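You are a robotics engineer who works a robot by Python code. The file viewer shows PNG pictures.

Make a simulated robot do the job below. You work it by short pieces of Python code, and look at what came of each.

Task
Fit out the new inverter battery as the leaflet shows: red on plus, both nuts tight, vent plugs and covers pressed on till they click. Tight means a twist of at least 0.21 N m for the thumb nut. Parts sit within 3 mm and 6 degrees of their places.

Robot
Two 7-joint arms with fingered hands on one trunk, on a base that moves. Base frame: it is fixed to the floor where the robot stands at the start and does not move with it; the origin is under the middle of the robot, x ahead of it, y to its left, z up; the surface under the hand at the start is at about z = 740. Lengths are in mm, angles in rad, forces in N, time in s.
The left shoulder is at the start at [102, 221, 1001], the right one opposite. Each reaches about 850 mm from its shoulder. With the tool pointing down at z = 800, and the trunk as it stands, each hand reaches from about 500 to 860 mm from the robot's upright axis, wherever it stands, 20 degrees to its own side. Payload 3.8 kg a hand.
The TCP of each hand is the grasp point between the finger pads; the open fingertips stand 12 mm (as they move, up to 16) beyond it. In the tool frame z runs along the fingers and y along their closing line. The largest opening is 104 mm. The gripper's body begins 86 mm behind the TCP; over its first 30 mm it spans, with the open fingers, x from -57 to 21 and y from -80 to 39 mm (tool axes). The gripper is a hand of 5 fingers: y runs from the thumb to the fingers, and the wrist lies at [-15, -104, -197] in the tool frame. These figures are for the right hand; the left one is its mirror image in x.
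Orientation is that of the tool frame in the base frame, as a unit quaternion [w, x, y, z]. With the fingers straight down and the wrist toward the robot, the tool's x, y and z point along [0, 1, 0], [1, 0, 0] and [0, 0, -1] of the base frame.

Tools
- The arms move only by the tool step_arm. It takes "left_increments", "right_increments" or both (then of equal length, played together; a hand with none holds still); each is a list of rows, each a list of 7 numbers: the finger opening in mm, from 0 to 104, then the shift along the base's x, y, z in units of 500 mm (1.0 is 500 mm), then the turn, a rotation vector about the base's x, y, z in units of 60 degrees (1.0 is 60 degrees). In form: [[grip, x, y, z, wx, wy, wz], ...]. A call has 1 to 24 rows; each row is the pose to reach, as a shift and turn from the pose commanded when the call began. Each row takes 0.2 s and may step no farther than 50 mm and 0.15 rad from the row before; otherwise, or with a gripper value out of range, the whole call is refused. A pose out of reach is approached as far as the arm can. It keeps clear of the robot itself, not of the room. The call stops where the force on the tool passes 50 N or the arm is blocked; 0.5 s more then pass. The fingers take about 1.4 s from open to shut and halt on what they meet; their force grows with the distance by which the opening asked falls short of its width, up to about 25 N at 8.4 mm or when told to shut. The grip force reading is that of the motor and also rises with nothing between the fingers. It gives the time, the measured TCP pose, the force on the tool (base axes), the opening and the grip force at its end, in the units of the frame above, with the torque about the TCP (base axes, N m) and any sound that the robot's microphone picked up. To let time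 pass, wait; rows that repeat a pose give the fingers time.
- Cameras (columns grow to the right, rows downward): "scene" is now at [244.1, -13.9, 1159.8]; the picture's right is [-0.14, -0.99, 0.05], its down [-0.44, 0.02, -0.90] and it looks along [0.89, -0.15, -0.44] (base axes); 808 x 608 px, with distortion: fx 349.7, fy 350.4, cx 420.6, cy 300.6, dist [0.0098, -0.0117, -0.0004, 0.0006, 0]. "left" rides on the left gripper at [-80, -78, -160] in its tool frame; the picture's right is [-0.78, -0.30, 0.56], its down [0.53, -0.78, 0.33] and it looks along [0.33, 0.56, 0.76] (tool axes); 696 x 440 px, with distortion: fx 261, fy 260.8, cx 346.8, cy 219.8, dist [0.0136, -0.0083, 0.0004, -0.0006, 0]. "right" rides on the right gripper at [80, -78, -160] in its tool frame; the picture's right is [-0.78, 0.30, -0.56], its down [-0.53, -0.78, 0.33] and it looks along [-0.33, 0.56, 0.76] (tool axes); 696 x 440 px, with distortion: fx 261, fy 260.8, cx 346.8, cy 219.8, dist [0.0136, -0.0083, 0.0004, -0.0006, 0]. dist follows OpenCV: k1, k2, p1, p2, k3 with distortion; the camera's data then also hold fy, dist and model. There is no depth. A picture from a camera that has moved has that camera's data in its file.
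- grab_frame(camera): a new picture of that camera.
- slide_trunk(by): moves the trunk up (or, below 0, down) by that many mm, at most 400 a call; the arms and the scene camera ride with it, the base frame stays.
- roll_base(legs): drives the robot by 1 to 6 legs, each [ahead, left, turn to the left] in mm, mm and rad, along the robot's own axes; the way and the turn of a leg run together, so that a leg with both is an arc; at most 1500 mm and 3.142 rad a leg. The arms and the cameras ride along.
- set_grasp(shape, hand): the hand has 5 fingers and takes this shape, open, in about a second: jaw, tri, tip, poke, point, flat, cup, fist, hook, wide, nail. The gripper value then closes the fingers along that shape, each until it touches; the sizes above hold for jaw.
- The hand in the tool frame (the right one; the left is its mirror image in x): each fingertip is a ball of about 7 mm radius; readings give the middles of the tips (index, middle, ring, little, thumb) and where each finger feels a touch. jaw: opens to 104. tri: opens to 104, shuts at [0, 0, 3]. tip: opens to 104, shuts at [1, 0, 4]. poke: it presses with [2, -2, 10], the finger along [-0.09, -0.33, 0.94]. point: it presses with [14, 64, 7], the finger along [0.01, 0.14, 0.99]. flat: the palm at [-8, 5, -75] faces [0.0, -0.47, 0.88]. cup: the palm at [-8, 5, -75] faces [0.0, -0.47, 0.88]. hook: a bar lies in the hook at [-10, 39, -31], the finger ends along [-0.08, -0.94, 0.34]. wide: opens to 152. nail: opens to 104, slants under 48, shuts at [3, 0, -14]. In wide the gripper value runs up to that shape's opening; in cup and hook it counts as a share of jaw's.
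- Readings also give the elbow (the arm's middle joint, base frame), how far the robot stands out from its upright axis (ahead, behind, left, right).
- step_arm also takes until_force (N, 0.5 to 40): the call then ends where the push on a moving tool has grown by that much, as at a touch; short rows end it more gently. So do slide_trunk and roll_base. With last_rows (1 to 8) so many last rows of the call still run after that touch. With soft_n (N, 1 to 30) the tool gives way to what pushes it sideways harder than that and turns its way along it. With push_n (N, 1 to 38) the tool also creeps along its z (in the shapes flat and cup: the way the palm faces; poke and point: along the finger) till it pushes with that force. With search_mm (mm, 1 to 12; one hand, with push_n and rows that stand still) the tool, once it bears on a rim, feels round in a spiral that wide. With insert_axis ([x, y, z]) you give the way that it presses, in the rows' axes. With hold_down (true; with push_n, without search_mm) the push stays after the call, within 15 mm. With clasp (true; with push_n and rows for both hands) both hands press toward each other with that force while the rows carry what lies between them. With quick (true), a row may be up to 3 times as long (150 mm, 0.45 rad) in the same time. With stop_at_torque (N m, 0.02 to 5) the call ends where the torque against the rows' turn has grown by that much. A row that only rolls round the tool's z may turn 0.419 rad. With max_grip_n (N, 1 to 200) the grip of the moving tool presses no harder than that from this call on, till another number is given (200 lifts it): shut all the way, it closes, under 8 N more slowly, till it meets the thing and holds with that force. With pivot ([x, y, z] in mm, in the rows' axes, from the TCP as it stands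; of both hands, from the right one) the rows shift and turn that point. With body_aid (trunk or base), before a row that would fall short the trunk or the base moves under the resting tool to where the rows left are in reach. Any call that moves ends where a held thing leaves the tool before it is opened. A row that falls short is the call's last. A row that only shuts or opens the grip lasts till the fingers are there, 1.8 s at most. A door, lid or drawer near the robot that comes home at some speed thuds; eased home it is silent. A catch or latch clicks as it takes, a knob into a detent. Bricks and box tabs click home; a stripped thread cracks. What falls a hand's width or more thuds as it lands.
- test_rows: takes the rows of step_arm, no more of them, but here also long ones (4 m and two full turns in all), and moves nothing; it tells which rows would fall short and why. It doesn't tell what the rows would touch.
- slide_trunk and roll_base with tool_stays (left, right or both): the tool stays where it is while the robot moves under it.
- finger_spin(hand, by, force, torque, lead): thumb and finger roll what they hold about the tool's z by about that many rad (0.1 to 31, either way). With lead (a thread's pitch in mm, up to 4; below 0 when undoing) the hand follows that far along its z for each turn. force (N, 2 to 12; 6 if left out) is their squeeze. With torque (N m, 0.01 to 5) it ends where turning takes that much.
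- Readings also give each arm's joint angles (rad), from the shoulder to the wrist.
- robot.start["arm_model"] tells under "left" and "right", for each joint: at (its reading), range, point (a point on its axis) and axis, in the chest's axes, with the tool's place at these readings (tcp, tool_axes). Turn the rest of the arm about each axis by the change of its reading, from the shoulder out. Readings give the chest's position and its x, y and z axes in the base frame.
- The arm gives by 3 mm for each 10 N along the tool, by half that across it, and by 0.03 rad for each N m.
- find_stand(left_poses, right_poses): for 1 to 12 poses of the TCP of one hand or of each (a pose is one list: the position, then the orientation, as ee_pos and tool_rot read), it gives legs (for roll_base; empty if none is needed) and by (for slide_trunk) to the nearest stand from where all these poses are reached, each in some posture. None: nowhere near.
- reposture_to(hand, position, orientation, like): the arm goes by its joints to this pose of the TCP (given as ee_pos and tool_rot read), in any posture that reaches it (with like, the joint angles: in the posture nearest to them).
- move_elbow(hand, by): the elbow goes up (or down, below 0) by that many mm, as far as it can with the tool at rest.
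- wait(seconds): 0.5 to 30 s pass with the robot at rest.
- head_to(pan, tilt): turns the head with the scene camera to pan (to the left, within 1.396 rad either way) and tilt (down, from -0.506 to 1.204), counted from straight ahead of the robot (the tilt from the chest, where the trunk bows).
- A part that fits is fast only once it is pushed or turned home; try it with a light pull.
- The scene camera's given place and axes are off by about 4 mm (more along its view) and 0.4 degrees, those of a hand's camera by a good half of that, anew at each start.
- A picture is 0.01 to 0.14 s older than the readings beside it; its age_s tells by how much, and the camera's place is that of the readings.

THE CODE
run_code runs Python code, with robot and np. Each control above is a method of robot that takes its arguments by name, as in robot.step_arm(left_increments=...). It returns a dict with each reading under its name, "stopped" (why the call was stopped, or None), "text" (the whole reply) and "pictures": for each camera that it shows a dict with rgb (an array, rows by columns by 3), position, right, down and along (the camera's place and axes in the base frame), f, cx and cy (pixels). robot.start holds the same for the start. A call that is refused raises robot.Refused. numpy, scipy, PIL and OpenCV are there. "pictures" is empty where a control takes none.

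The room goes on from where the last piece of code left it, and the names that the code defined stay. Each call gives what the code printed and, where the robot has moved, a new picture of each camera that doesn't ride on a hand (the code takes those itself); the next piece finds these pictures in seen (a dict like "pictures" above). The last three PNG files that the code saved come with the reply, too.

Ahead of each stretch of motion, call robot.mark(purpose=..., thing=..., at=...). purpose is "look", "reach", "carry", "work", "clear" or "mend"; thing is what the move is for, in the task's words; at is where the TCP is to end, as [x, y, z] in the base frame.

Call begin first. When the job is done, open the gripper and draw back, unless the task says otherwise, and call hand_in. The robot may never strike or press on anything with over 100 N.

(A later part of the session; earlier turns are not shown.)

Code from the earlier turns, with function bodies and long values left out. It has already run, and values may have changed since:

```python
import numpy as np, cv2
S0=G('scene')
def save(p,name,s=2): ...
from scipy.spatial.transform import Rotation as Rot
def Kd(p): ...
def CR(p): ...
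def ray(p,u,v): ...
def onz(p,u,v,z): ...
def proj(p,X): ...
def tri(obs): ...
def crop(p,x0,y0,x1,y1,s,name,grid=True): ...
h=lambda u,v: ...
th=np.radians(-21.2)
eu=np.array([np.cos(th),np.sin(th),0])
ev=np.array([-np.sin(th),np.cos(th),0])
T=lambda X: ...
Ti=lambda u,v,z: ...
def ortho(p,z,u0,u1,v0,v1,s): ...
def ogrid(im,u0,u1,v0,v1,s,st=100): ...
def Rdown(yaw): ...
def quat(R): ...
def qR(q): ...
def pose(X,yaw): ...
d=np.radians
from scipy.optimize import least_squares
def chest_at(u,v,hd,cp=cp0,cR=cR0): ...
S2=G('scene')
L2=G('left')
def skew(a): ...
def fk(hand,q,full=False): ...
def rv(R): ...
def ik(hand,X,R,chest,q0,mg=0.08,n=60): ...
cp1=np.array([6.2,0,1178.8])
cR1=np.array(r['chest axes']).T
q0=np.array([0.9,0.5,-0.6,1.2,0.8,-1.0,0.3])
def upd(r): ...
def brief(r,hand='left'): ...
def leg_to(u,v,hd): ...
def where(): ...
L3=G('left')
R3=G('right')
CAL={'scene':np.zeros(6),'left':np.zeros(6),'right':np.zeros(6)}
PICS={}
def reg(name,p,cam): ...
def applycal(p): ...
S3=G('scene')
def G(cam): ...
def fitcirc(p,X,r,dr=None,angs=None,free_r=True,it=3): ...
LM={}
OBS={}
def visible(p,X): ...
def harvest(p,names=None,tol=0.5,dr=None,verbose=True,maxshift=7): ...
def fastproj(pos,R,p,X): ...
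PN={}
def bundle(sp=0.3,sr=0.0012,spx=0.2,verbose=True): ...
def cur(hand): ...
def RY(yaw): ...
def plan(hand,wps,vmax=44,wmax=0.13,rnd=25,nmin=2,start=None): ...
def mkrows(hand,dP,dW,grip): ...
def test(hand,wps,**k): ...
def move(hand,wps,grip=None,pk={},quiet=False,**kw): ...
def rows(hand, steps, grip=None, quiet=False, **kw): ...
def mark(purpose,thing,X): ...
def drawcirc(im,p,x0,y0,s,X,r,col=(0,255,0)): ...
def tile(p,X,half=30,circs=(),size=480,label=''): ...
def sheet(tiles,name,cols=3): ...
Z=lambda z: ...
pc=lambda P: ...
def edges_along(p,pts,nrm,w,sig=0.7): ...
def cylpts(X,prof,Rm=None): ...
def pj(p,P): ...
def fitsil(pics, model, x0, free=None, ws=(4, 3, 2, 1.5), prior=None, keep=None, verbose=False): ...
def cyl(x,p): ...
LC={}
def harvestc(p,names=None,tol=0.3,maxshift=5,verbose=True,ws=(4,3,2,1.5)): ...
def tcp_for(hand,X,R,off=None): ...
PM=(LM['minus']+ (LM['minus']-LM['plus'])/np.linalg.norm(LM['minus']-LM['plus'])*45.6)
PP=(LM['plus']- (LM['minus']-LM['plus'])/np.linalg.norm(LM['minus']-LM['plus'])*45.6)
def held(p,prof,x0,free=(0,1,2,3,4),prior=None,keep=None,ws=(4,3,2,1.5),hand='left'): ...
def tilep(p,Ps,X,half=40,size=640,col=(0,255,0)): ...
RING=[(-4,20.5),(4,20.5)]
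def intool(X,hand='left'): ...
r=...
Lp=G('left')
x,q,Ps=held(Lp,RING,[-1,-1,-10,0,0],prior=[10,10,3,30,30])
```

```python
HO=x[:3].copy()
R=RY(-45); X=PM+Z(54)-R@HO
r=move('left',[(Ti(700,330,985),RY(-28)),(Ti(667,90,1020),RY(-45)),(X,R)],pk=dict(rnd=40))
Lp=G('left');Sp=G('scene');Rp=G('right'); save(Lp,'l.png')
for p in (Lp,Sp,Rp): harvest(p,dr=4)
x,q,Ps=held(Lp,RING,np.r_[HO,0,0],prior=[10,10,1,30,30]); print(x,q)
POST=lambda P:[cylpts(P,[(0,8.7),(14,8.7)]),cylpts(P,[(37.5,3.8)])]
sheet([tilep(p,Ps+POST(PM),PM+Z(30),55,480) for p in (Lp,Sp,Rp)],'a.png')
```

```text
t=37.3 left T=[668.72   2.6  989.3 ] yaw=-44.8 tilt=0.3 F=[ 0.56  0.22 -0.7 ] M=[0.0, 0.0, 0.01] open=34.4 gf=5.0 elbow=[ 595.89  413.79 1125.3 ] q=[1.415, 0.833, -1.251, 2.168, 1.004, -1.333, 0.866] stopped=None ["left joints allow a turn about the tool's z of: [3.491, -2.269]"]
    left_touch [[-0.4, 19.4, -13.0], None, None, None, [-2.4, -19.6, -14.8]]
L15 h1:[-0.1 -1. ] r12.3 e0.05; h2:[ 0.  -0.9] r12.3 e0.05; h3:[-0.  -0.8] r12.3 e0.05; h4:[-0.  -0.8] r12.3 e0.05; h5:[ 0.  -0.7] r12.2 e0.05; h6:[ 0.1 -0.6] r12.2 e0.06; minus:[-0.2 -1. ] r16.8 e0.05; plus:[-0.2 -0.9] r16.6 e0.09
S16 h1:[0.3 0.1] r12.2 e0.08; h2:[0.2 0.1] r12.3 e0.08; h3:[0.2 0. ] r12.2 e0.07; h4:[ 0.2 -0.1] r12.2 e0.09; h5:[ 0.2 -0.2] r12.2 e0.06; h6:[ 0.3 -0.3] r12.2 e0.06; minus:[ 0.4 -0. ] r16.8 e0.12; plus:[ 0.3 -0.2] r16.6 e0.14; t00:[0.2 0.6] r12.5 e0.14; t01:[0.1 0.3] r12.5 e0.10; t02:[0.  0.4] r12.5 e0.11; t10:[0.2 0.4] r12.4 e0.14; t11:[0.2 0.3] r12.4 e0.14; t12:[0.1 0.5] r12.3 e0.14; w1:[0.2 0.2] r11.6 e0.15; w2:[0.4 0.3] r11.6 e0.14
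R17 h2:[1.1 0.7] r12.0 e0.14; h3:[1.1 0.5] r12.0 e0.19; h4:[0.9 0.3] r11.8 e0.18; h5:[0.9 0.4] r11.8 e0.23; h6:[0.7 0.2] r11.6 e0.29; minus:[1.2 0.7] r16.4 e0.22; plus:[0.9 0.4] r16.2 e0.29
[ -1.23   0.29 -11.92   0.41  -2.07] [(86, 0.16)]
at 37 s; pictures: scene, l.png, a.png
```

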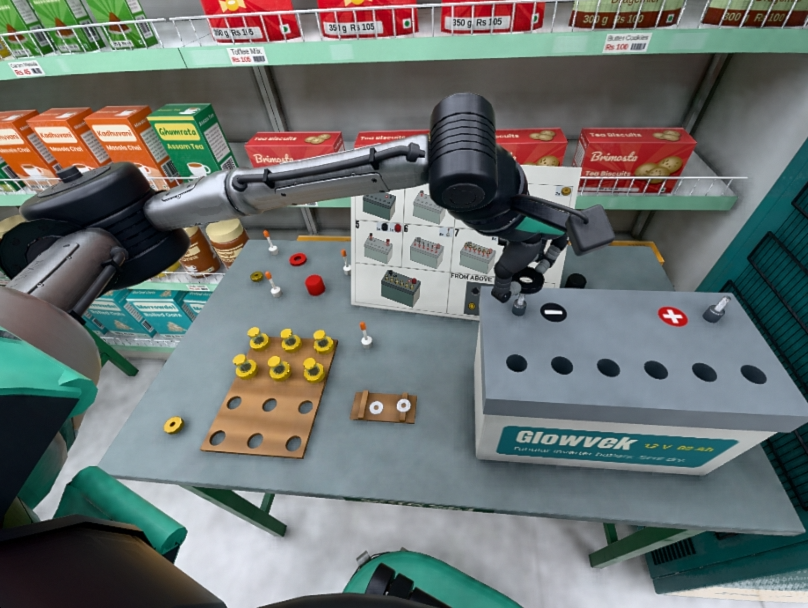

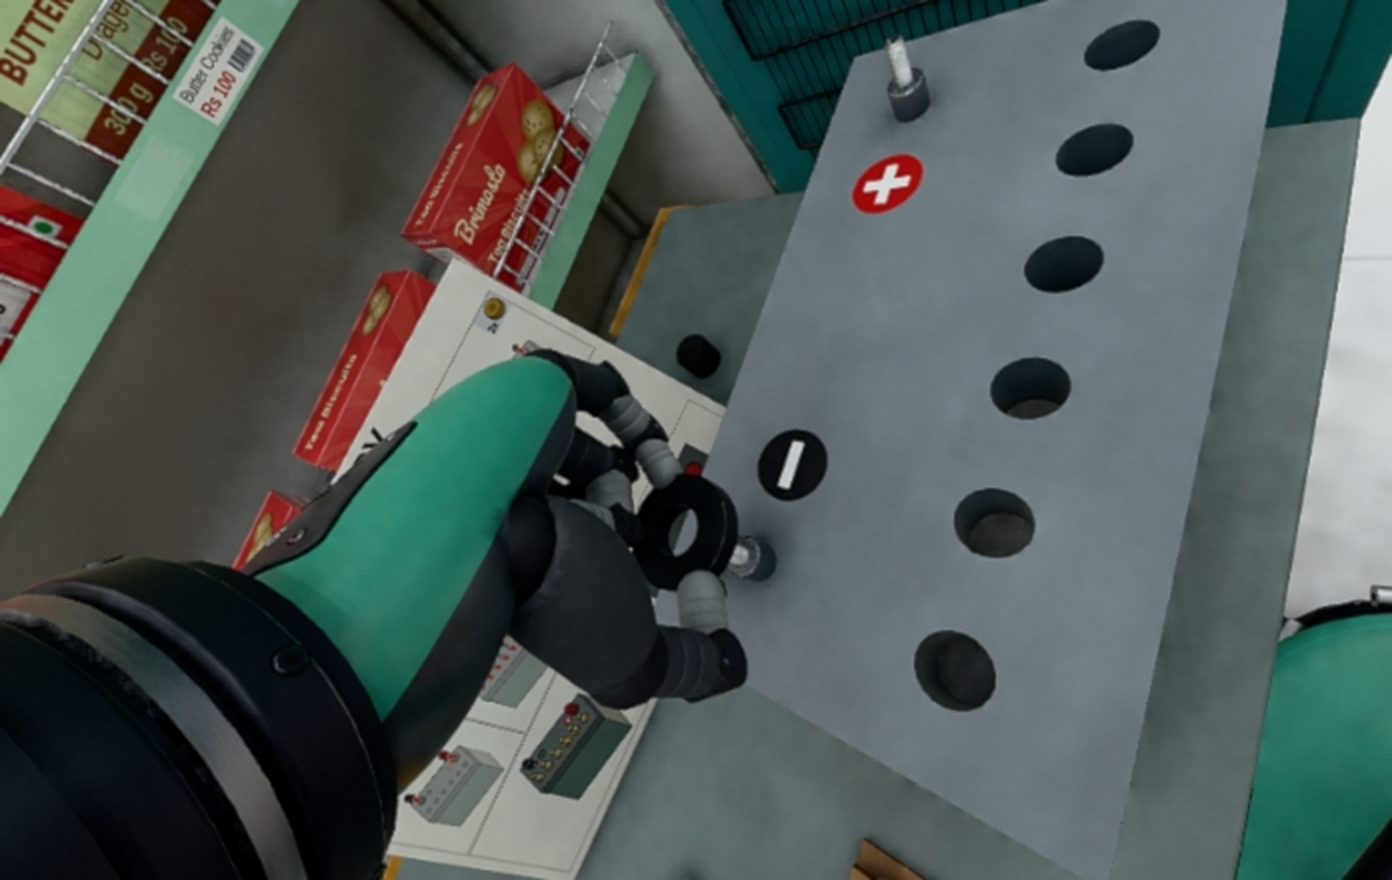

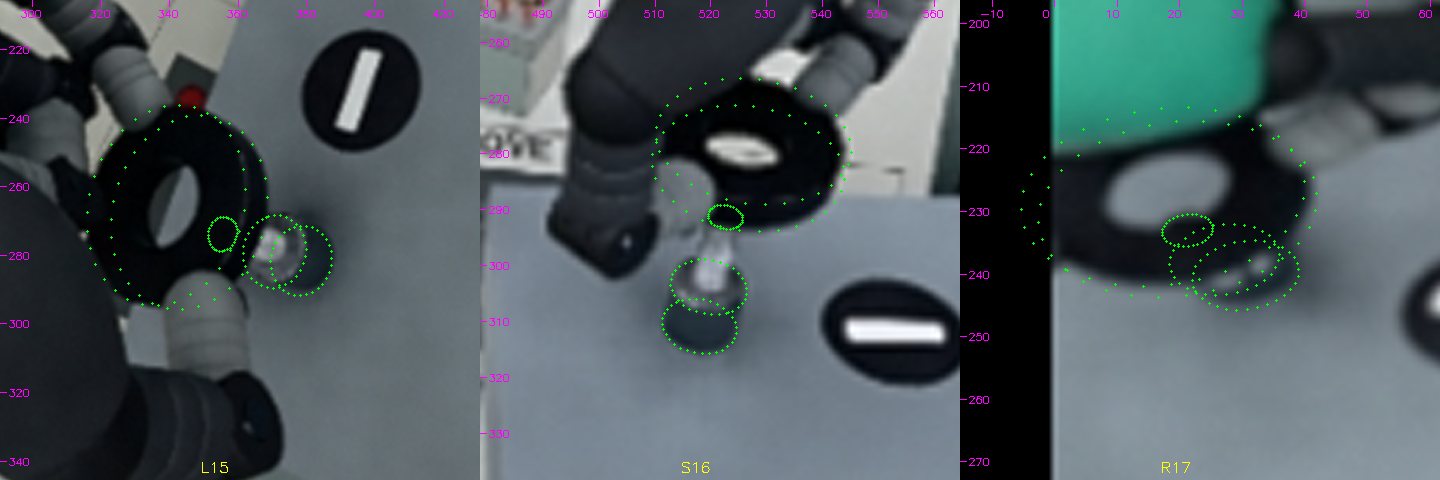

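```python
LM['postM']=PM+Z(0); LM['postP']=PP+Z(0); LC['postM']=LC['postP']=[(0,8.7),(14,8.7)]
for p in [S0,S2,S3,L3,R3,PICS['S5'],Lp,Sp,Rp]: harvestc(p,['postM','postP'],tol=.3,ws=(2,1.5,1.5))
for k in [k for k in OBS if k[1]=='bring' or (k[0]=='L4' and k[1].startswith('p'))]: OBS.pop(k)
LC.pop('bring',None)
bundle(sp=0.6,sr=0.0015)
def applycal(p):
    c=CAL[p['cam']]+p.get('dn',0); R=p['R0']@Rot.from_rotvec(c[3:]).as_matrix(); p['position']=p['pos0']+p['R0']@c[:3]
    p['right'],p['down'],p['along']=R.T
def resect(p,sp=0.7,sr=0.0015,verbose=True):
    ks=[k for n,k in OBS if n==p['name']]
    if not ks: print(p['name'],'no landmarks'); return
    P=np.array([LM[k] for k in ks]); U=np.array([OBS[(p['name'],k)] for k in ks])
    def f(z):
        c=CAL[p['cam']]+z; R=p['R0']@cv2.Rodrigues(c[3:])[0]
        return np.r_[(fastproj(p['pos0']+p['R0']@c[:3],R,p,P)-U).ravel()/0.15,z/np.array([sp]*3+[sr]*3)]
    s=least_squares(f,np.zeros(6),loss='soft_l1',f_scale=2,x_scale=[1,1,1,.002,.002,.002]); p['dn']=s.x; applycal(p)
    if verbose: print('resect',p['name'],len(ks),s.x[:3],np.degrees(s.x[3:]),'rms %.2f'%(np.sqrt(np.mean(s.fun[:-6]**2))*.15))
def wfit(pics,prof,X,free=(0,1,2,3,4),prior=(10,10,10,30,30),ws=(3,2,1.5,1.5),keep=None,tilt=(0,0)):
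    def model(x,p):
        Rm=Rot.from_rotvec(eu*np.radians(x[3])+ev*np.radians(x[4])).as_matrix()
        return [cylpts(Ti(*x[:3]),pr,Rm) for pr in (prof if isinstance(prof[0],list) else [prof])]
    x,q=fitsil(pics,model,np.r_[T(X),tilt],free=list(free),prior=prior,ws=ws,keep=keep); return x,q,model(x,None)
for p in (Lp,Sp,Rp): resect(p)
X0,R=cur('left')
xw,q,Ps=wfit([Lp,Sp],RING,X0+R@HO); print(xw,q,'post',T(LM['postM']),'tool',intool(Ti(*xw[:3])))
sheet([tilep(p,Ps+POST(LM['postM']),PM+Z(30),45,480) for p in (Lp,Sp,Rp)],'a.png')
```

```text
S0 postM:[ 0.8 -0. ] e0.19; postP:[0.6 0.2] e0.18
S2 postM:[-0.8  0.2] e0.12; postP:[-0.6  1. ] e0.17
S3 postM:[ 0.6 -0.3] e0.16; postP:[ 0.6 -0.2] e0.1
L3 postM:[0.4 0.2] e0.17
R3 (postM 0.32); postP:[-0.2 -0.5] e0.24
S5 postM:[ 0.5 -0.1] e0.18; postP:[ 0.2 -0.1] e0.2
L15 postM:[-0.3 -1.1] e0.19; postP:[-0.1 -0.6] e0.22
S16 postM:[0.3 0. ] e0.16; postP:[ 0.3 -0.1] e0.15
R17 postM:[1.4 1. ] e0.27; postP:[ 0.3 -1.2] e0.26
scene [1.28 0.   1.37] [-0.07 -0.29 -0.29] sd [0.73 0.85 0.91] [0.06 0.07 0.07]
left [ 1.76 -0.77 -2.76] [-0.21  0.06  0.05] sd [0.97 0.94 1.08] [0.08 0.09 0.08]
right [ 0.98 -1.64  1.7 ] [-0.19  0.19 -0.15] sd [1.01 0.99 1.07] [0.09 0.09 0.08]
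h1 [584.8  13.9 944.1]; h2 [584.6 -38.1 944.1]; h3 [584.5 -90.1 944.1]; h4 [ 584.4 -142.   944.1]; h5 [ 584.2 -193.9  944.1]; h6 [ 584.1 -245.8  944.1]; minus [666.8 -42.  944.1]; p00 [666.8 338.6 789.4]; p01 [666.7 403.6 789.4]; p02 [667.2 468.5 789.4]; p10 [728.4 338.6 789.4]; p11 [728.9 403.4 789.4]; p12 [728.9 468.4 789.4]; plus [ 666.3 -190.8  944.1]; postM [666.9   3.7 944.2]; postP [ 666.4 -236.6  943.9]; t00 [542.5 338.9 747.1]; t01 [542.7 403.8 747.1]; t02 [543.  468.8 747.1]; t10 [604.5 338.7 747.1]; t11 [604.7 403.6 747.1]; t12 [604.9 468.7 747.1]; w1 [612.1 216.4 745.3]; w2 [615.1 168.8 753. ]
resect L15 10 [ 0.01  0.06 -0.17] [-0.05  0.03  0.05] rms 0.05
resect S16 18 [0.26 0.02 0.45] [-0.01 -0.01 -0.  ] rms 0.05
resect R17 9 [-0.41  0.26  0.55] [-0.    0.02 -0.09] rms 0.19
[669.36   2.4  999.59  -1.18   0.73] [(93, 0.25), (81, 0.18)] post [666.89   3.68 944.21] tool [  0.27   0.63 -10.29]
at 37 s; pictures: a.png
```

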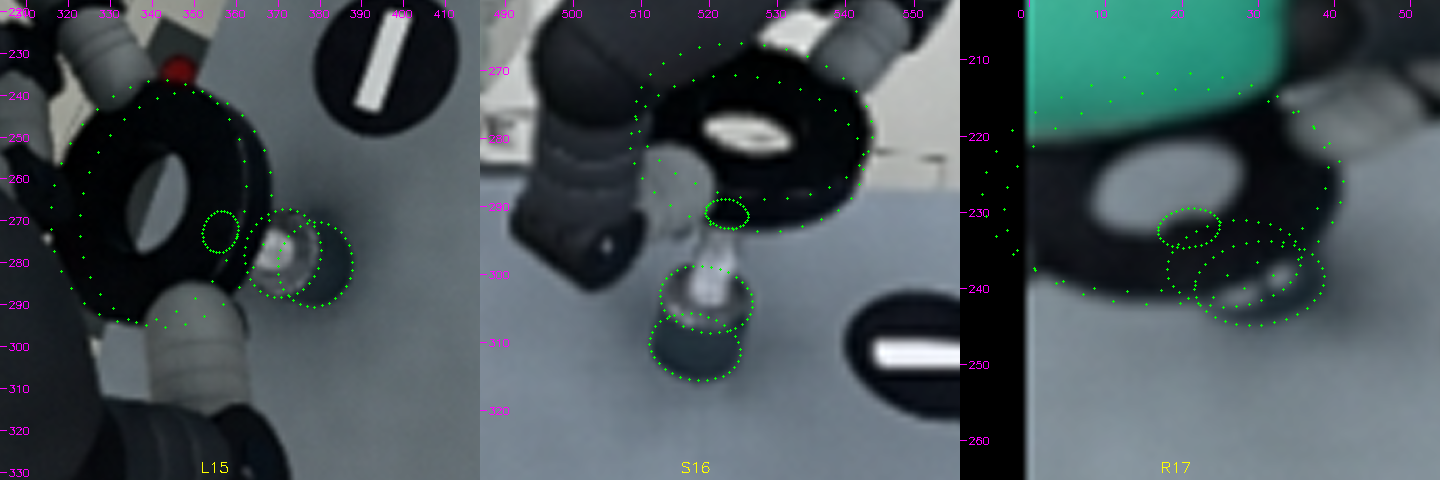

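```python
def look(cams=('left','scene'),names=None,verbose=False):
    out=[]
    for c in cams:
        p=G(c); harvest(p,names=names,dr=3.5,verbose=verbose,tol=.25,maxshift=3.5); resect(p,verbose=verbose); out.append(p)
    return out
e=T(LM['postM'])-xw[:3]
r=rows('left',[(e[0],e[1],-8),(e[0],e[1],-22),(e[0],e[1],-31),(e[0],e[1],-34)])
Lp,Sp=look(verbose=True)
X0,R=cur('left')
xw,q,Ps=wfit([Lp,Sp],RING,X0+R@np.array([0.3,.6,-10.3])); print(xw,q,'post',T(LM['postM']),'tool',intool(Ti(*xw[:3])))
sheet([tilep(p,Ps+POST(LM['postM']),PM+Z(20),40,640) for p in (Lp,Sp)],'a.png')
```

```text
t=38.5 left T=[666.64   6.84 955.3 ] yaw=-44.9 tilt=0.3 F=[-0.51 -0.63  0.4 ] M=[0.02, -0.01, -0.02] open=34.4 gf=5.3 elbow=[ 591.18  414.86 1110.2 ] q=[1.351, 0.846, -1.292, 2.18, 0.918, -1.288, 0.88] stopped=None ["left joints allow a turn about the tool's z of: [3.665, -2.094]"]
    left_touch [[-0.5, 19.5, -13.0], None, None, None, [-2.6, -20.3, -14.7]]
L18 h1:[ 0.9 -1.2] r12.3 e0.05; h2:[ 0.9 -0.9] r12.3 e0.05; h3:[ 0.9 -0.5] r12.2 e0.05; h4:[0.8 0.2] r12.2 e0.06; h5:[0.8 1.1] r12.1 e0.08; minus:[ 0.5 -0.9] r16.8 e0.06; plus:[-0.1  0.7] r16.4 e0.12
resect L18 7 [-0.48  1.35 -1.78] [ 0.11  0.08 -0.13] rms 0.10
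S19 h1:[0.1 0.1] r12.2 e0.10; h2:[0. 0.] r12.3 e0.10; h3:[-0.1 -0. ] r12.2 e0.10; h4:[ 0.  -0.1] r12.2 e0.07; h5:[-0.1 -0.2] r12.3 e0.07; h6:[-0.  -0.3] r12.2 e0.06; minus:[ 0.2 -0. ] r16.8 e0.11; plus:[ 0.1 -0.2] r16.6 e0.14; t00:[0.  0.4] r12.5 e0.09; t01:[-0.   0.3] r12.5 e0.13; t02:[-0.1  0.2] r12.5 e0.13; t10:[-0.   0.2] r12.4 e0.15; t11:[-0.   0.3] r12.4 e0.19; t12:[-0.   0.4] r12.4 e0.19; w1:[0.  0.2] r11.6 e0.19; w2:[0.2 0.3] r11.6 e0.13
resect S19 16 [0.29 0.01 0.43] [-0.01 -0.01  0.  ] rms 0.04
[667.01   5.52 964.61  -1.81  -1.08] [(89, 0.16), (73, 0.4)] post [666.89   3.68 944.21] tool [-0.68  1.15 -9.32]
at 38 s; pictures: scene, a.png
```

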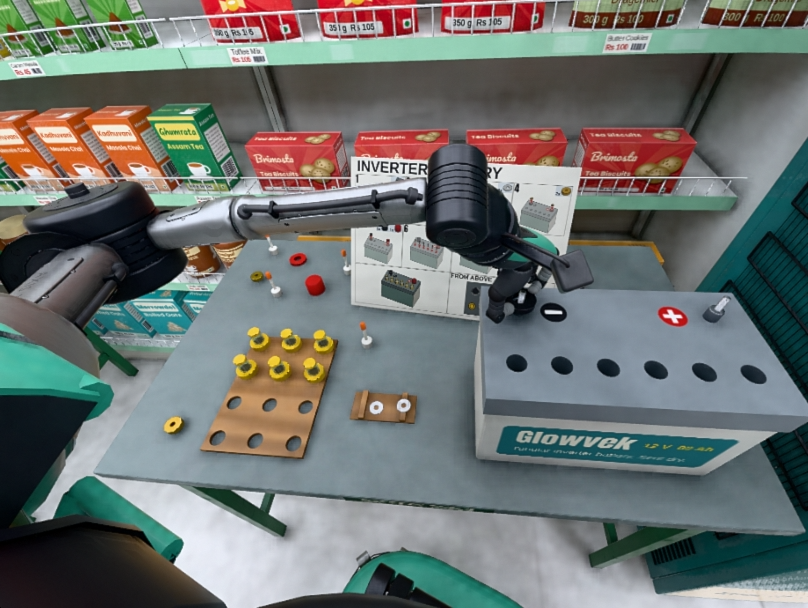

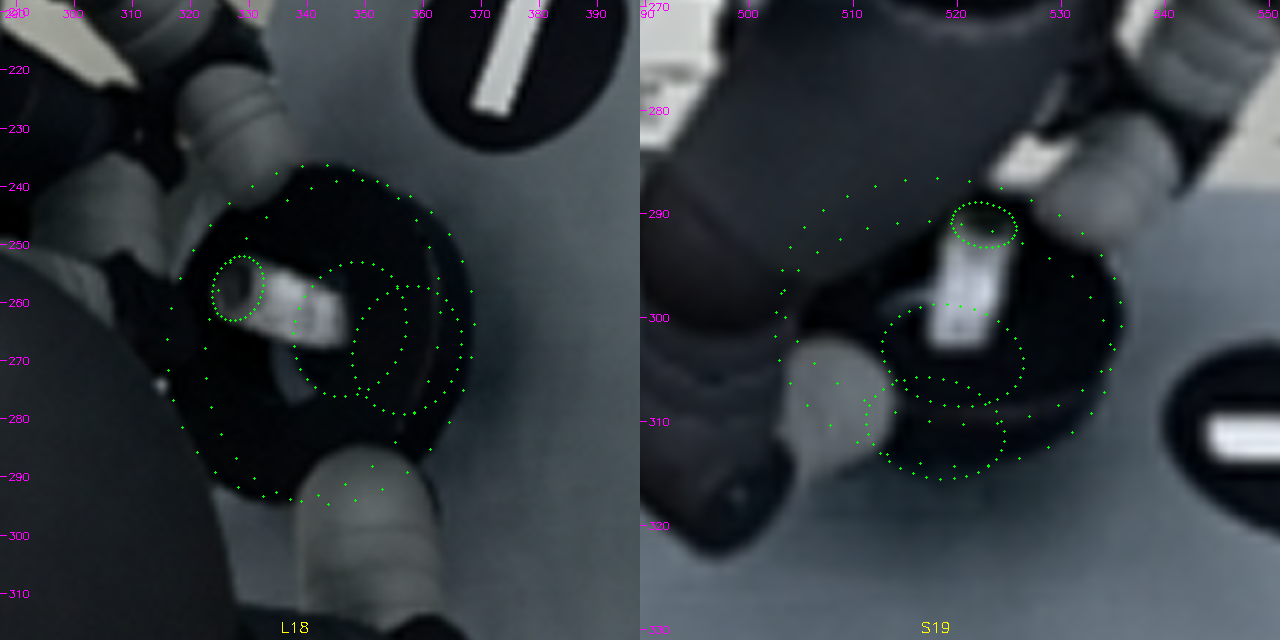

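```python
e=T(LM['postM'])-xw[:3]
r=rows('left',[(e[0],e[1],-0.5)]+[(e[0],e[1],-2.5*i) for i in range(1,9)],until_force=3)
Lp,Sp=look()
X0,R=cur('left')
xw,q,Ps=wfit([Lp,Sp],RING,X0+R@np.array([0,1,-10])); print(xw,q,'post',T(LM['postM']),'tool',intool(Ti(*xw[:3])))
sheet([tilep(p,Ps+POST(LM['postM']),PM+Z(20),40,640) for p in (Lp,Sp)],'a.png')
```

```text
t=40.9 left T=[666.53   5.19 938.4 ] yaw=-44.9 tilt=0.3 F=[2.68 0.83 0.6 ] M=[-0.03, 0.11, 0.03] open=35.0 gf=4.2 elbow=[ 596.09  414.94 1104.1 ] q=[1.318, 0.843, -1.309, 2.169, 0.876, -1.264, 0.887] stopped=stopped in row 9 (left hand): the force on the tool changed by as much as was asked; the commanded pose now lies on the row's line, as far along as the tool got ["left joints allow a turn about the tool's z of: [3.665, -2.094]", "stopped in row 9 (left hand): the force on the tool changed by as much as was asked; the commanded pose now lies on the row's line, as far along as the tool got"]
    left_touch [[-0.1, 18.7, -12.2], [3.6, 0.8, -38.3], None, None, [-2.3, -19.8, -15.0]]
[666.08   4.31 949.2   -2.6    0.87] [(91, 0.27), (68, 0.2)] post [666.89   3.68 944.21] tool [ -0.97   0.24 -10.79]
at 41 s; pictures: scene, a.png
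```

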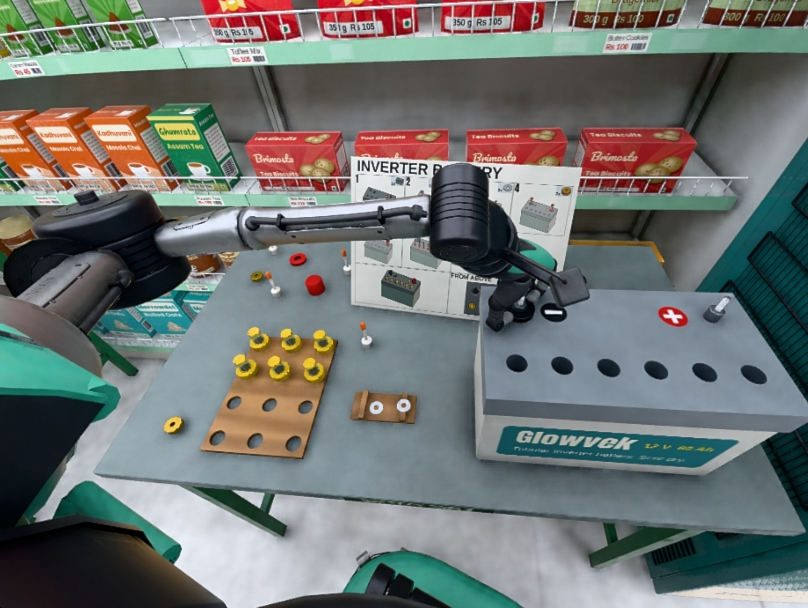

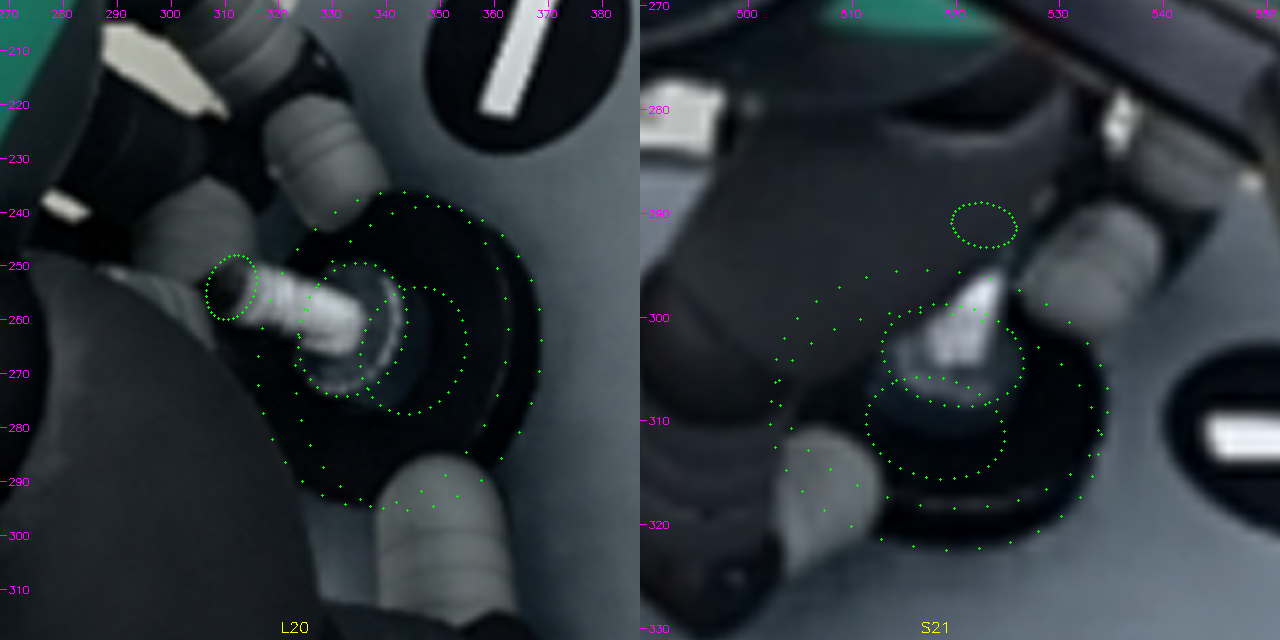

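```python
mark("clear","black ring",cur('left')[0]+Z(70))
r=rows('left',[(0.7,0.7,0)],grip=45)
r=rows('left',[(0.5,0.5,6),(1,1,20),(1,1,45),(1,1,62)])
Lp,Sp=look()
xw,q,Ps=wfit([Lp,Sp],RING,LM['postM']+Z(4)); print(xw,q,'post',T(LM['postM']))
sheet([tilep(p,Ps,PM+Z(20),40,640) for p in (Lp,Sp)],'a.png')
tg={'rring':(985,480,733),'ffl':(1013,552,790),'nut2':(915,555,735),'rcov':(885,403,755),'nut1':(560,560,735),'w':(615,168,740),'minus':(667,4,960),'minusH':(667,4,1020),'plus':(666,-237,938),'plusH':(666,-237,1020)}
def scan(stand,tg,hand='left',yaws=range(-120,61,15),cp=None,cR=None,seeds=None):
    ch=chest_at(stand[0],stand[1],th+d(stand[2]),cp1 if cp is None else cp,cR1 if cR is None else cR); print('stand',stand)
    seeds=seeds or [q0,np.array([1.3,.85,-1.3,2.1,.9,-1.26,.88])]
    for k,t in tg.items():
        ok=[]
        for yaw in yaws:
            for s in seeds:
                q,e,er,pts=ik(hand,Ti(*t),RY(yaw),ch,s)
                if e<1.5 and er<.01: ok.append(yaw); break
        print('  ',k,ok)
for s in [(270,120,-20),(290,140,-22)]: scan(s,tg)
```

```text
t=42.0 left T=[666.36   6.19 938.4 ] yaw=-44.9 tilt=0.3 F=[1.39 0.   0.  ] M=[0.0, 0.02, -0.04] open=45.6 gf=0.3 elbow=[ 589.77  416.03 1106.5 ] q=[1.318, 0.846, -1.309, 2.171, 0.876, -1.262, 0.883] stopped=None ["left joints allow a turn about the tool's z of: [3.665, -2.094]"]
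    left_touch [[-4.5, 27.2, -6.3], [2.9, 1.3, -39.4], None, None, None]
t=43.3 left T=[ 665.4     6.46 1001.9 ] yaw=-44.9 tilt=0.3 F=[ 0.45 -0.9  -0.1 ] M=[0.01, -0.02, -0.02] open=45.0 gf=0.1 elbow=[ 598.02  411.62 1126.4 ] q=[1.412, 0.833, -1.211, 2.18, 1.026, -1.374, 0.855] stopped=None ["left joints allow a turn about the tool's z of: [3.665, -2.269]"]
[665.86   4.46 949.17   0.38  -1.77] [(99, 0.15), (78, 0.13)] post [666.89   3.68 944.21]
stand (270, 120, -20)
   rring [-30, -15, 0, 15, 30, 45, 60]
   ffl [0, 15, 30, 45, 60]
   nut2 [-45, -30, -15, 0, 15, 30, 45, 60]
   rcov [-105, -90, -75, -60, -45, -30, -15, 0, 15, 30, 45, 60]
   nut1 [-120, -105, -90, -75, -60, -45, -30, -15, 0, 15, 30, 45, 60]
   w [-120, -105, -90, -75, -60, -45, -30, -15, 0, 15, 30, 45, 60]
   minus [-120, -105, -90, -75, -60, -45, -30, -15, 0, 15, 30, 45, 60]
   minusH [-120, -105, -90, -75, -60, -45, -30, -15, 0, 15, 30, 45, 60]
   plus [-120, -105, -90, -75, -60, -45, -30, -15]
   plusH [-120, -105, -90, -75, -60, -45, -30, -15]
stand (290, 140, -22)
   rring [-45, -30, -15, 0, 15, 30, 45, 60]
   ffl [-30, -15, 0, 15, 30, 45, 60]
   nut2 [-60, -45, -30, -15, 0, 15, 30, 45, 60]
   rcov [-120, -105, -90, -75, -60, -45, -30, -15, 0, 15, 30, 45, 60]
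   nut1 [-120, -105, -90, -75, -60, -45, -30, -15, 0, 15, 30, 45, 60]
   w [-120, -105, -90, -75, -60, -45, -30, -15, 0, 15, 30, 45, 60]
   minus [-120, -105, -90, -75, -60, -45, -30, -15, 0, 15, 30, 45, 60]
   minusH [-120, -105, -90, -75, -60, -45, -30, -15, 0, 15, 30, 45, 60]
   plus [-120, -105, -90, -75, -60, -45, -30, -15]
   plusH [-120, -105, -90, -75, -60, -45, -30, -15]
at 43 s; pictures: scene, a.png
```

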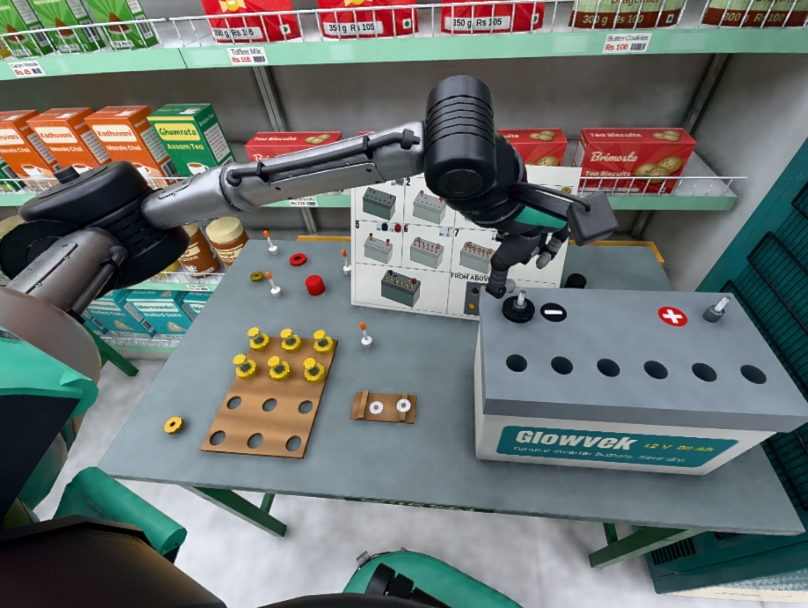

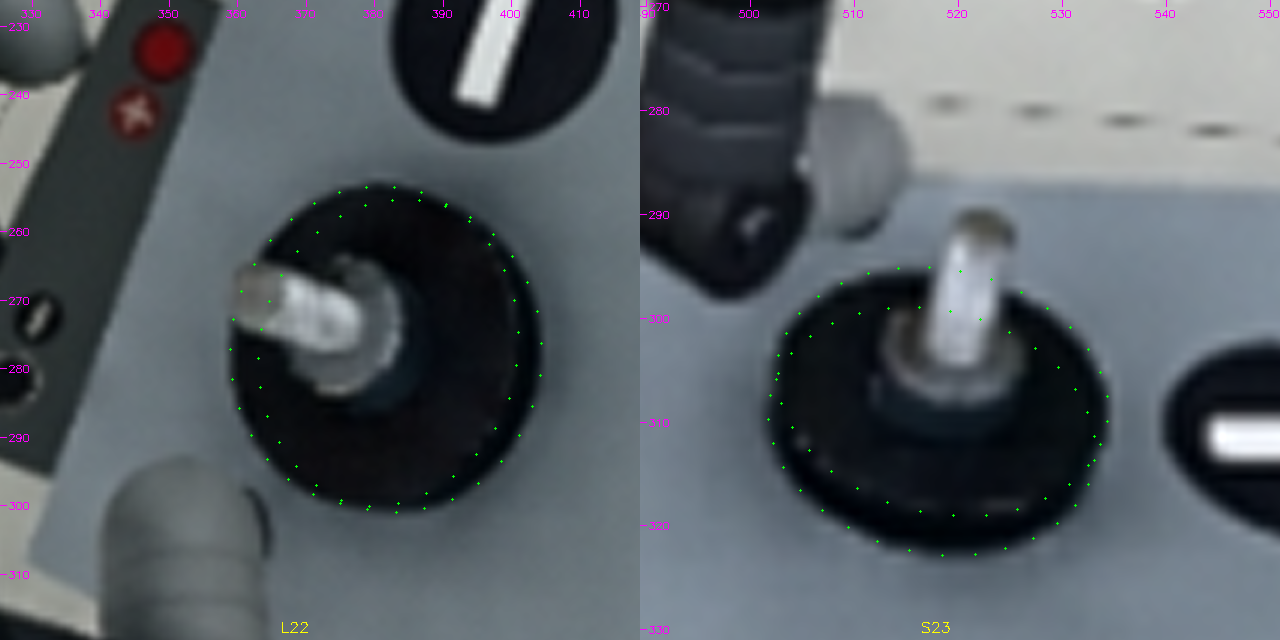

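```python
for n,p in PICS.items():
    if n in PN and 'dn' not in p: p['dn']=PN[n]
    applycal(p)
P_=lambda *n:[PICS[k] for k in n]
print(list(PICS))
x,q=fitsil(P_('L4','L6','S5','L0','R0'),cyl,[987,479,740,20.5,8],free=[0,1],ws=(4,3,2,1.5)); print('rring',x,q); RR=Ti(*x[:3])
x,q=fitsil(P_('L4','L6','S5','L0','R0'),cyl,[886,402,740,18,32],free=[0,1,3,4],ws=(5,3,2,1.5)); print('rcov',x,q); RC=x
x,q=fitsil(P_('L4','L6','S5','L0','R0'),cyl,[917,555,740,14,12],free=[0,1,3,4],ws=(4,3,2,1.5)); print('nut2',x,q); N2=x
x,q=fitsil(P_('S0','S5','L0','R0','R2'),cyl,[560,557,740,14,12],free=[0,1,3,4],ws=(4,3,2,1.5)); print('nut1',x,q); N1=x
x,q=fitsil(P_('L15','R3','R0','R2'),cyl,[912,-168,740,RC[3],RC[4]],free=[0,1],ws=(6,4,3,2,1.5)); print('bcov',x,q); BC=x
sheet([tilep(PICS[n],cyl(x,None),Ti(*x[:3])+Z(10),40,480) for n,x in [('L6',RC),('L6',N2),('S5',N1),('L15',BC),('R3',BC),('L4',np.r_[T(RR),20.5,8])]],'a.png')
print(T(tri([(L3,*h(1227,393)),(R3,*h(373,467))])[0]),T(tri([(L3,*h(1122,522)),(R3,*h(191,440))])[0]))
print(T(onz(L3,*h(1217,410),747)),T(onz(L3,*h(1118,531),747)))
for nm,o in [('TL',[(Sp,351,157),(L3,*h(694,549)),(L2,*h(951,57))]),('TR',[(PICS['S5'],579,168),(L3,*h(999,270)),(R3,*h(361,227))]),('BR',[(L3,*h(1128,457)),(R3,*h(298,441))]),('BL',[(PICS['S5'],352,306),(L3,*h(855,675)),(L2,*h(990,292))]),('batBL',[(PICS['S5'],479.5,287.5),(L3,*h(1115,594)),(R3,*h(4,409))]),('batBR',[(PICS['S5'],733,293),(R3,*h(469,495))]),('batFR',[(S3,484,256),(R3,*h(434,676))])]:
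    X,e=tri(o); print(nm,T(X),e)
```

```text
['S0', 'S1', 'S2', 'S3', 'L0', 'L2', 'L3', 'R0', 'R2', 'R3', 'L4', 'S5', 'L6', 'S7', 'L8', 'L9', 'L10', 'L11', 'S12', 'L13', 'L14', 'L15', 'S16', 'R17', 'L18', 'S19', 'L20', 'S21', 'L22', 'S23']
rring [987.59 481.92 740.    20.5    8.  ] [(68, 0.1), (76, 0.22), (40, 0.43), (35, 0.27), (38, 0.33)]
rcov [891.04 405.77 740.    19.03  29.07] [(100, 0.19), (96, 0.39), (54, 0.31), (47, 0.28), (49, 0.25)]
nut2 [924.41 559.15 740.    13.82   9.73] [(54, 0.12), (60, 0.13), (31, 0.3), (24, 0.13), (31, 0.28)]
nut1 [558.34 554.83 740.    12.85  12.51] [(50, 0.19), (48, 0.2), (29, 0.41), (50, 0.08), (39, 0.11)]
bcov [ 915.28 -171.89  740.     19.03   29.07] [(56, 0.1), (44, 0.2), (39, 0.23), (34, 0.25)]
[ 767.49 -191.87  799.1 ] [754.37 -25.9  809.16]
[ 767.87 -193.8   747.  ] [754.28 -27.37 747.  ]
TL [1000.05  291.77 1001.53] [array([ 1.9, -1.1]), array([-1. ,  0.9]), array([-0. ,  1.5])]
TR [ 945.42 -120.68 1004.35] [array([ 1.8, -0.3]), array([-1.5,  0.4]), array([-0.7,  0.5])]
BR [ 798.94 -105.98  742.56] [array([-0.4, -0.6]), array([-0.5,  0.5])]
BL [845.89 310.01 741.9 ] [array([ 0.3, -0.9]), array([ 0.3, -0.2]), array([-0.4,  0.7])]
batBL [712.6   53.14 940.67] [array([-0.1,  0.2]), array([-0.3, -0.9]), array([-1. ,  0.4])]
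batBR [ 710.95 -283.51  946.13] [array([-1. , -0.6]), array([0.3, 0.5])]
batFR [ 536.7  -286.17  941.49] [array([0.2, 0. ]), array([-0.1, -0.1])]
at 43 s; pictures: a.png
```

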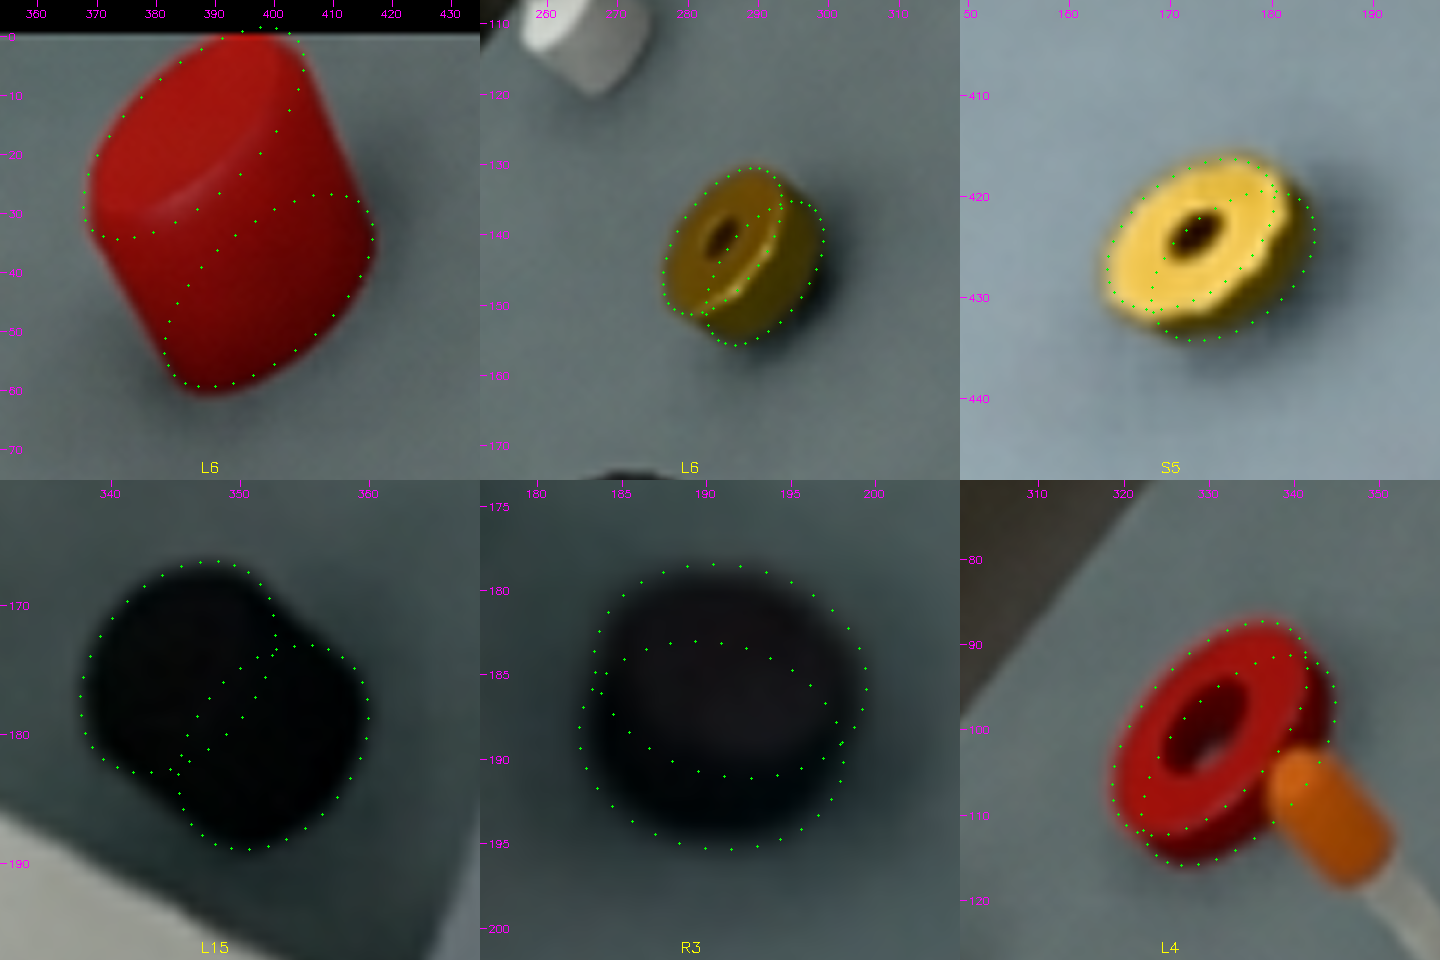

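```python
mark("reach","red ring",RR-Z(6))
r=upd(robot.roll_base(legs=[leg_to(280,130,-21)])); brief(r); where()
YR=-15
wp=[(Ti(760,260,1000),RY(-35)),(Ti(930,460,900),RY(YR)),(RR+Z(32),RY(YR))]
t=test('left',wp+[(RR-Z(7),None)],rnd=40)
```

```text
t=46.9 left T=[ 711.61   15.91 1000.3 ] yaw=-46.2 tilt=0.2 F=[-0.1   0.82  0.6 ] M=[-0.02, 0.06, 0.0] open=45.0 gf=0.0 elbow=[ 654.48  425.9  1123.9 ] q=[1.412, 0.833, -1.211, 2.18, 1.025, -1.374, 0.855] stopped=stopped in leg 1: the robot was blocked (the scanner: something stands in the base's way); the commanded pose is now the measured one ['stops so far: 1', "stopped in leg 1: the robot was blocked (the scanner: something stands in the base's way); the commanded pose is now the measured one"]
base [262.59 121.91   0.  ] -20.855102162602424 chest [294.1, 15.7, 1178.5] [552.0, 367.0, 485.0, 482.0]
test 18 every row is in reach
left fingertips at the last pose, as now bent (base frame): [[1118.0, 75.0, 748.0], [1097.0, 103.0, 781.0], [1103.0, 118.0, 789.0], [1110.0, 128.0, 796.0], [1069.0, 111.0, 749.0]]
at 47 s; pictures: scene
```

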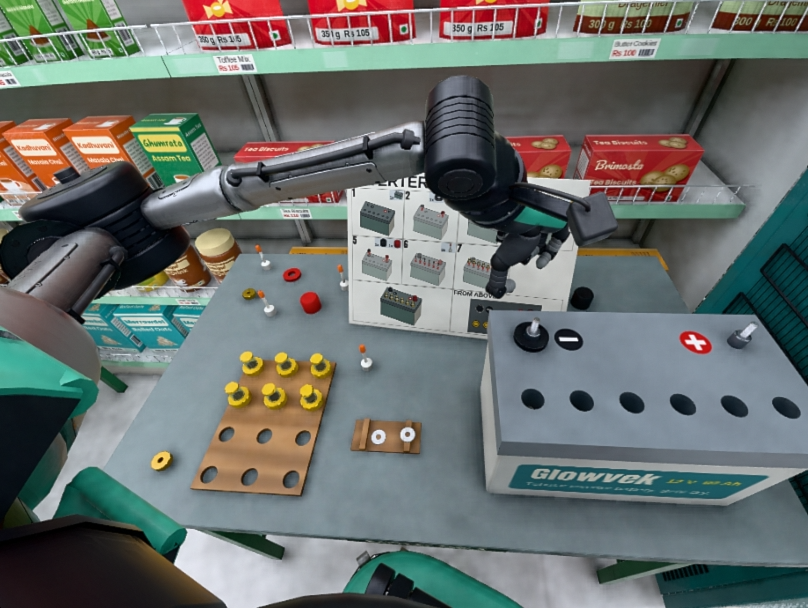

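```python
Sp=G('scene'); harvest(Sp,dr=4)
r=move('left',wp,grip=48,pk=dict(rnd=40)); print(r['left_fingertips'])
Lp=G('left'); Sp=G('scene'); save(Lp,'l.png')
x,q=fitsil([Lp],cyl,np.r_[T(RR),20.5,8],free=[0,1],ws=(6,4,3,2,1.5)); print(x,q,intool(Ti(*x[:3])))
sheet([tilep(p,cyl(x,Lp),Ti(*x[:3]),50) for p in (Lp,Sp)],'a.png')
```

```text
S24 h1:[-0.  0.] r12.3 e0.09; h2:[0. 0.] r12.3 e0.08; h3:[ 0. -0.] r12.3 e0.08; h4:[ 0.  -0.1] r12.2 e0.08; h5:[-0.1 -0.2] r12.2 e0.07; h6:[-0.1 -0.3] r12.3 e0.11; minus:[ 0.1 -0.1] r16.8 e0.09; plus:[ 0.1 -0.2] r16.6 e0.09; t00:[-0.   0.3] r12.4 e0.15; t01:[-0.1  0.4] r12.5 e0.10; t02:[-0.3  0.4] r12.5 e0.11; t10:[-0.1  0.3] r12.5 e0.16; t11:[-0.   0.5] r12.4 e0.10; t12:[-0.1  0.4] r12.4 e0.15; w1:[0.2 0.2] r11.6 e0.10; w2:[0.1 0.2] r11.7 e0.16
t=50.8 left T=[986.88 482.   771.3 ] yaw=-14.9 tilt=0.2 F=[ 0.11  0.26 -0.5 ] M=[0.04, 0.02, 0.05] open=47.5 gf=0.0 elbow=[ 584.63  509.18 1095.  ] q=[1.047, 1.159, -1.29, 0.885, 1.822, -0.555, -0.374] stopped=None ["left joints allow a turn about the tool's z of: [0.349, 0.0]", 'stops so far: 1']
[[-0.6, 31.5, -14.4], [9.6, -4.4, -47.4], [24.4, -8.3, -54.7], [37.2, -8.7, -61.9], [-1.1, -30.9, -14.3]]
[989.49 479.47 740.    20.5    8.  ] [(100, 0.09)] [-1.67  3.23 31.3 ]
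at 51 s; pictures: scene, l.png, a.png
```

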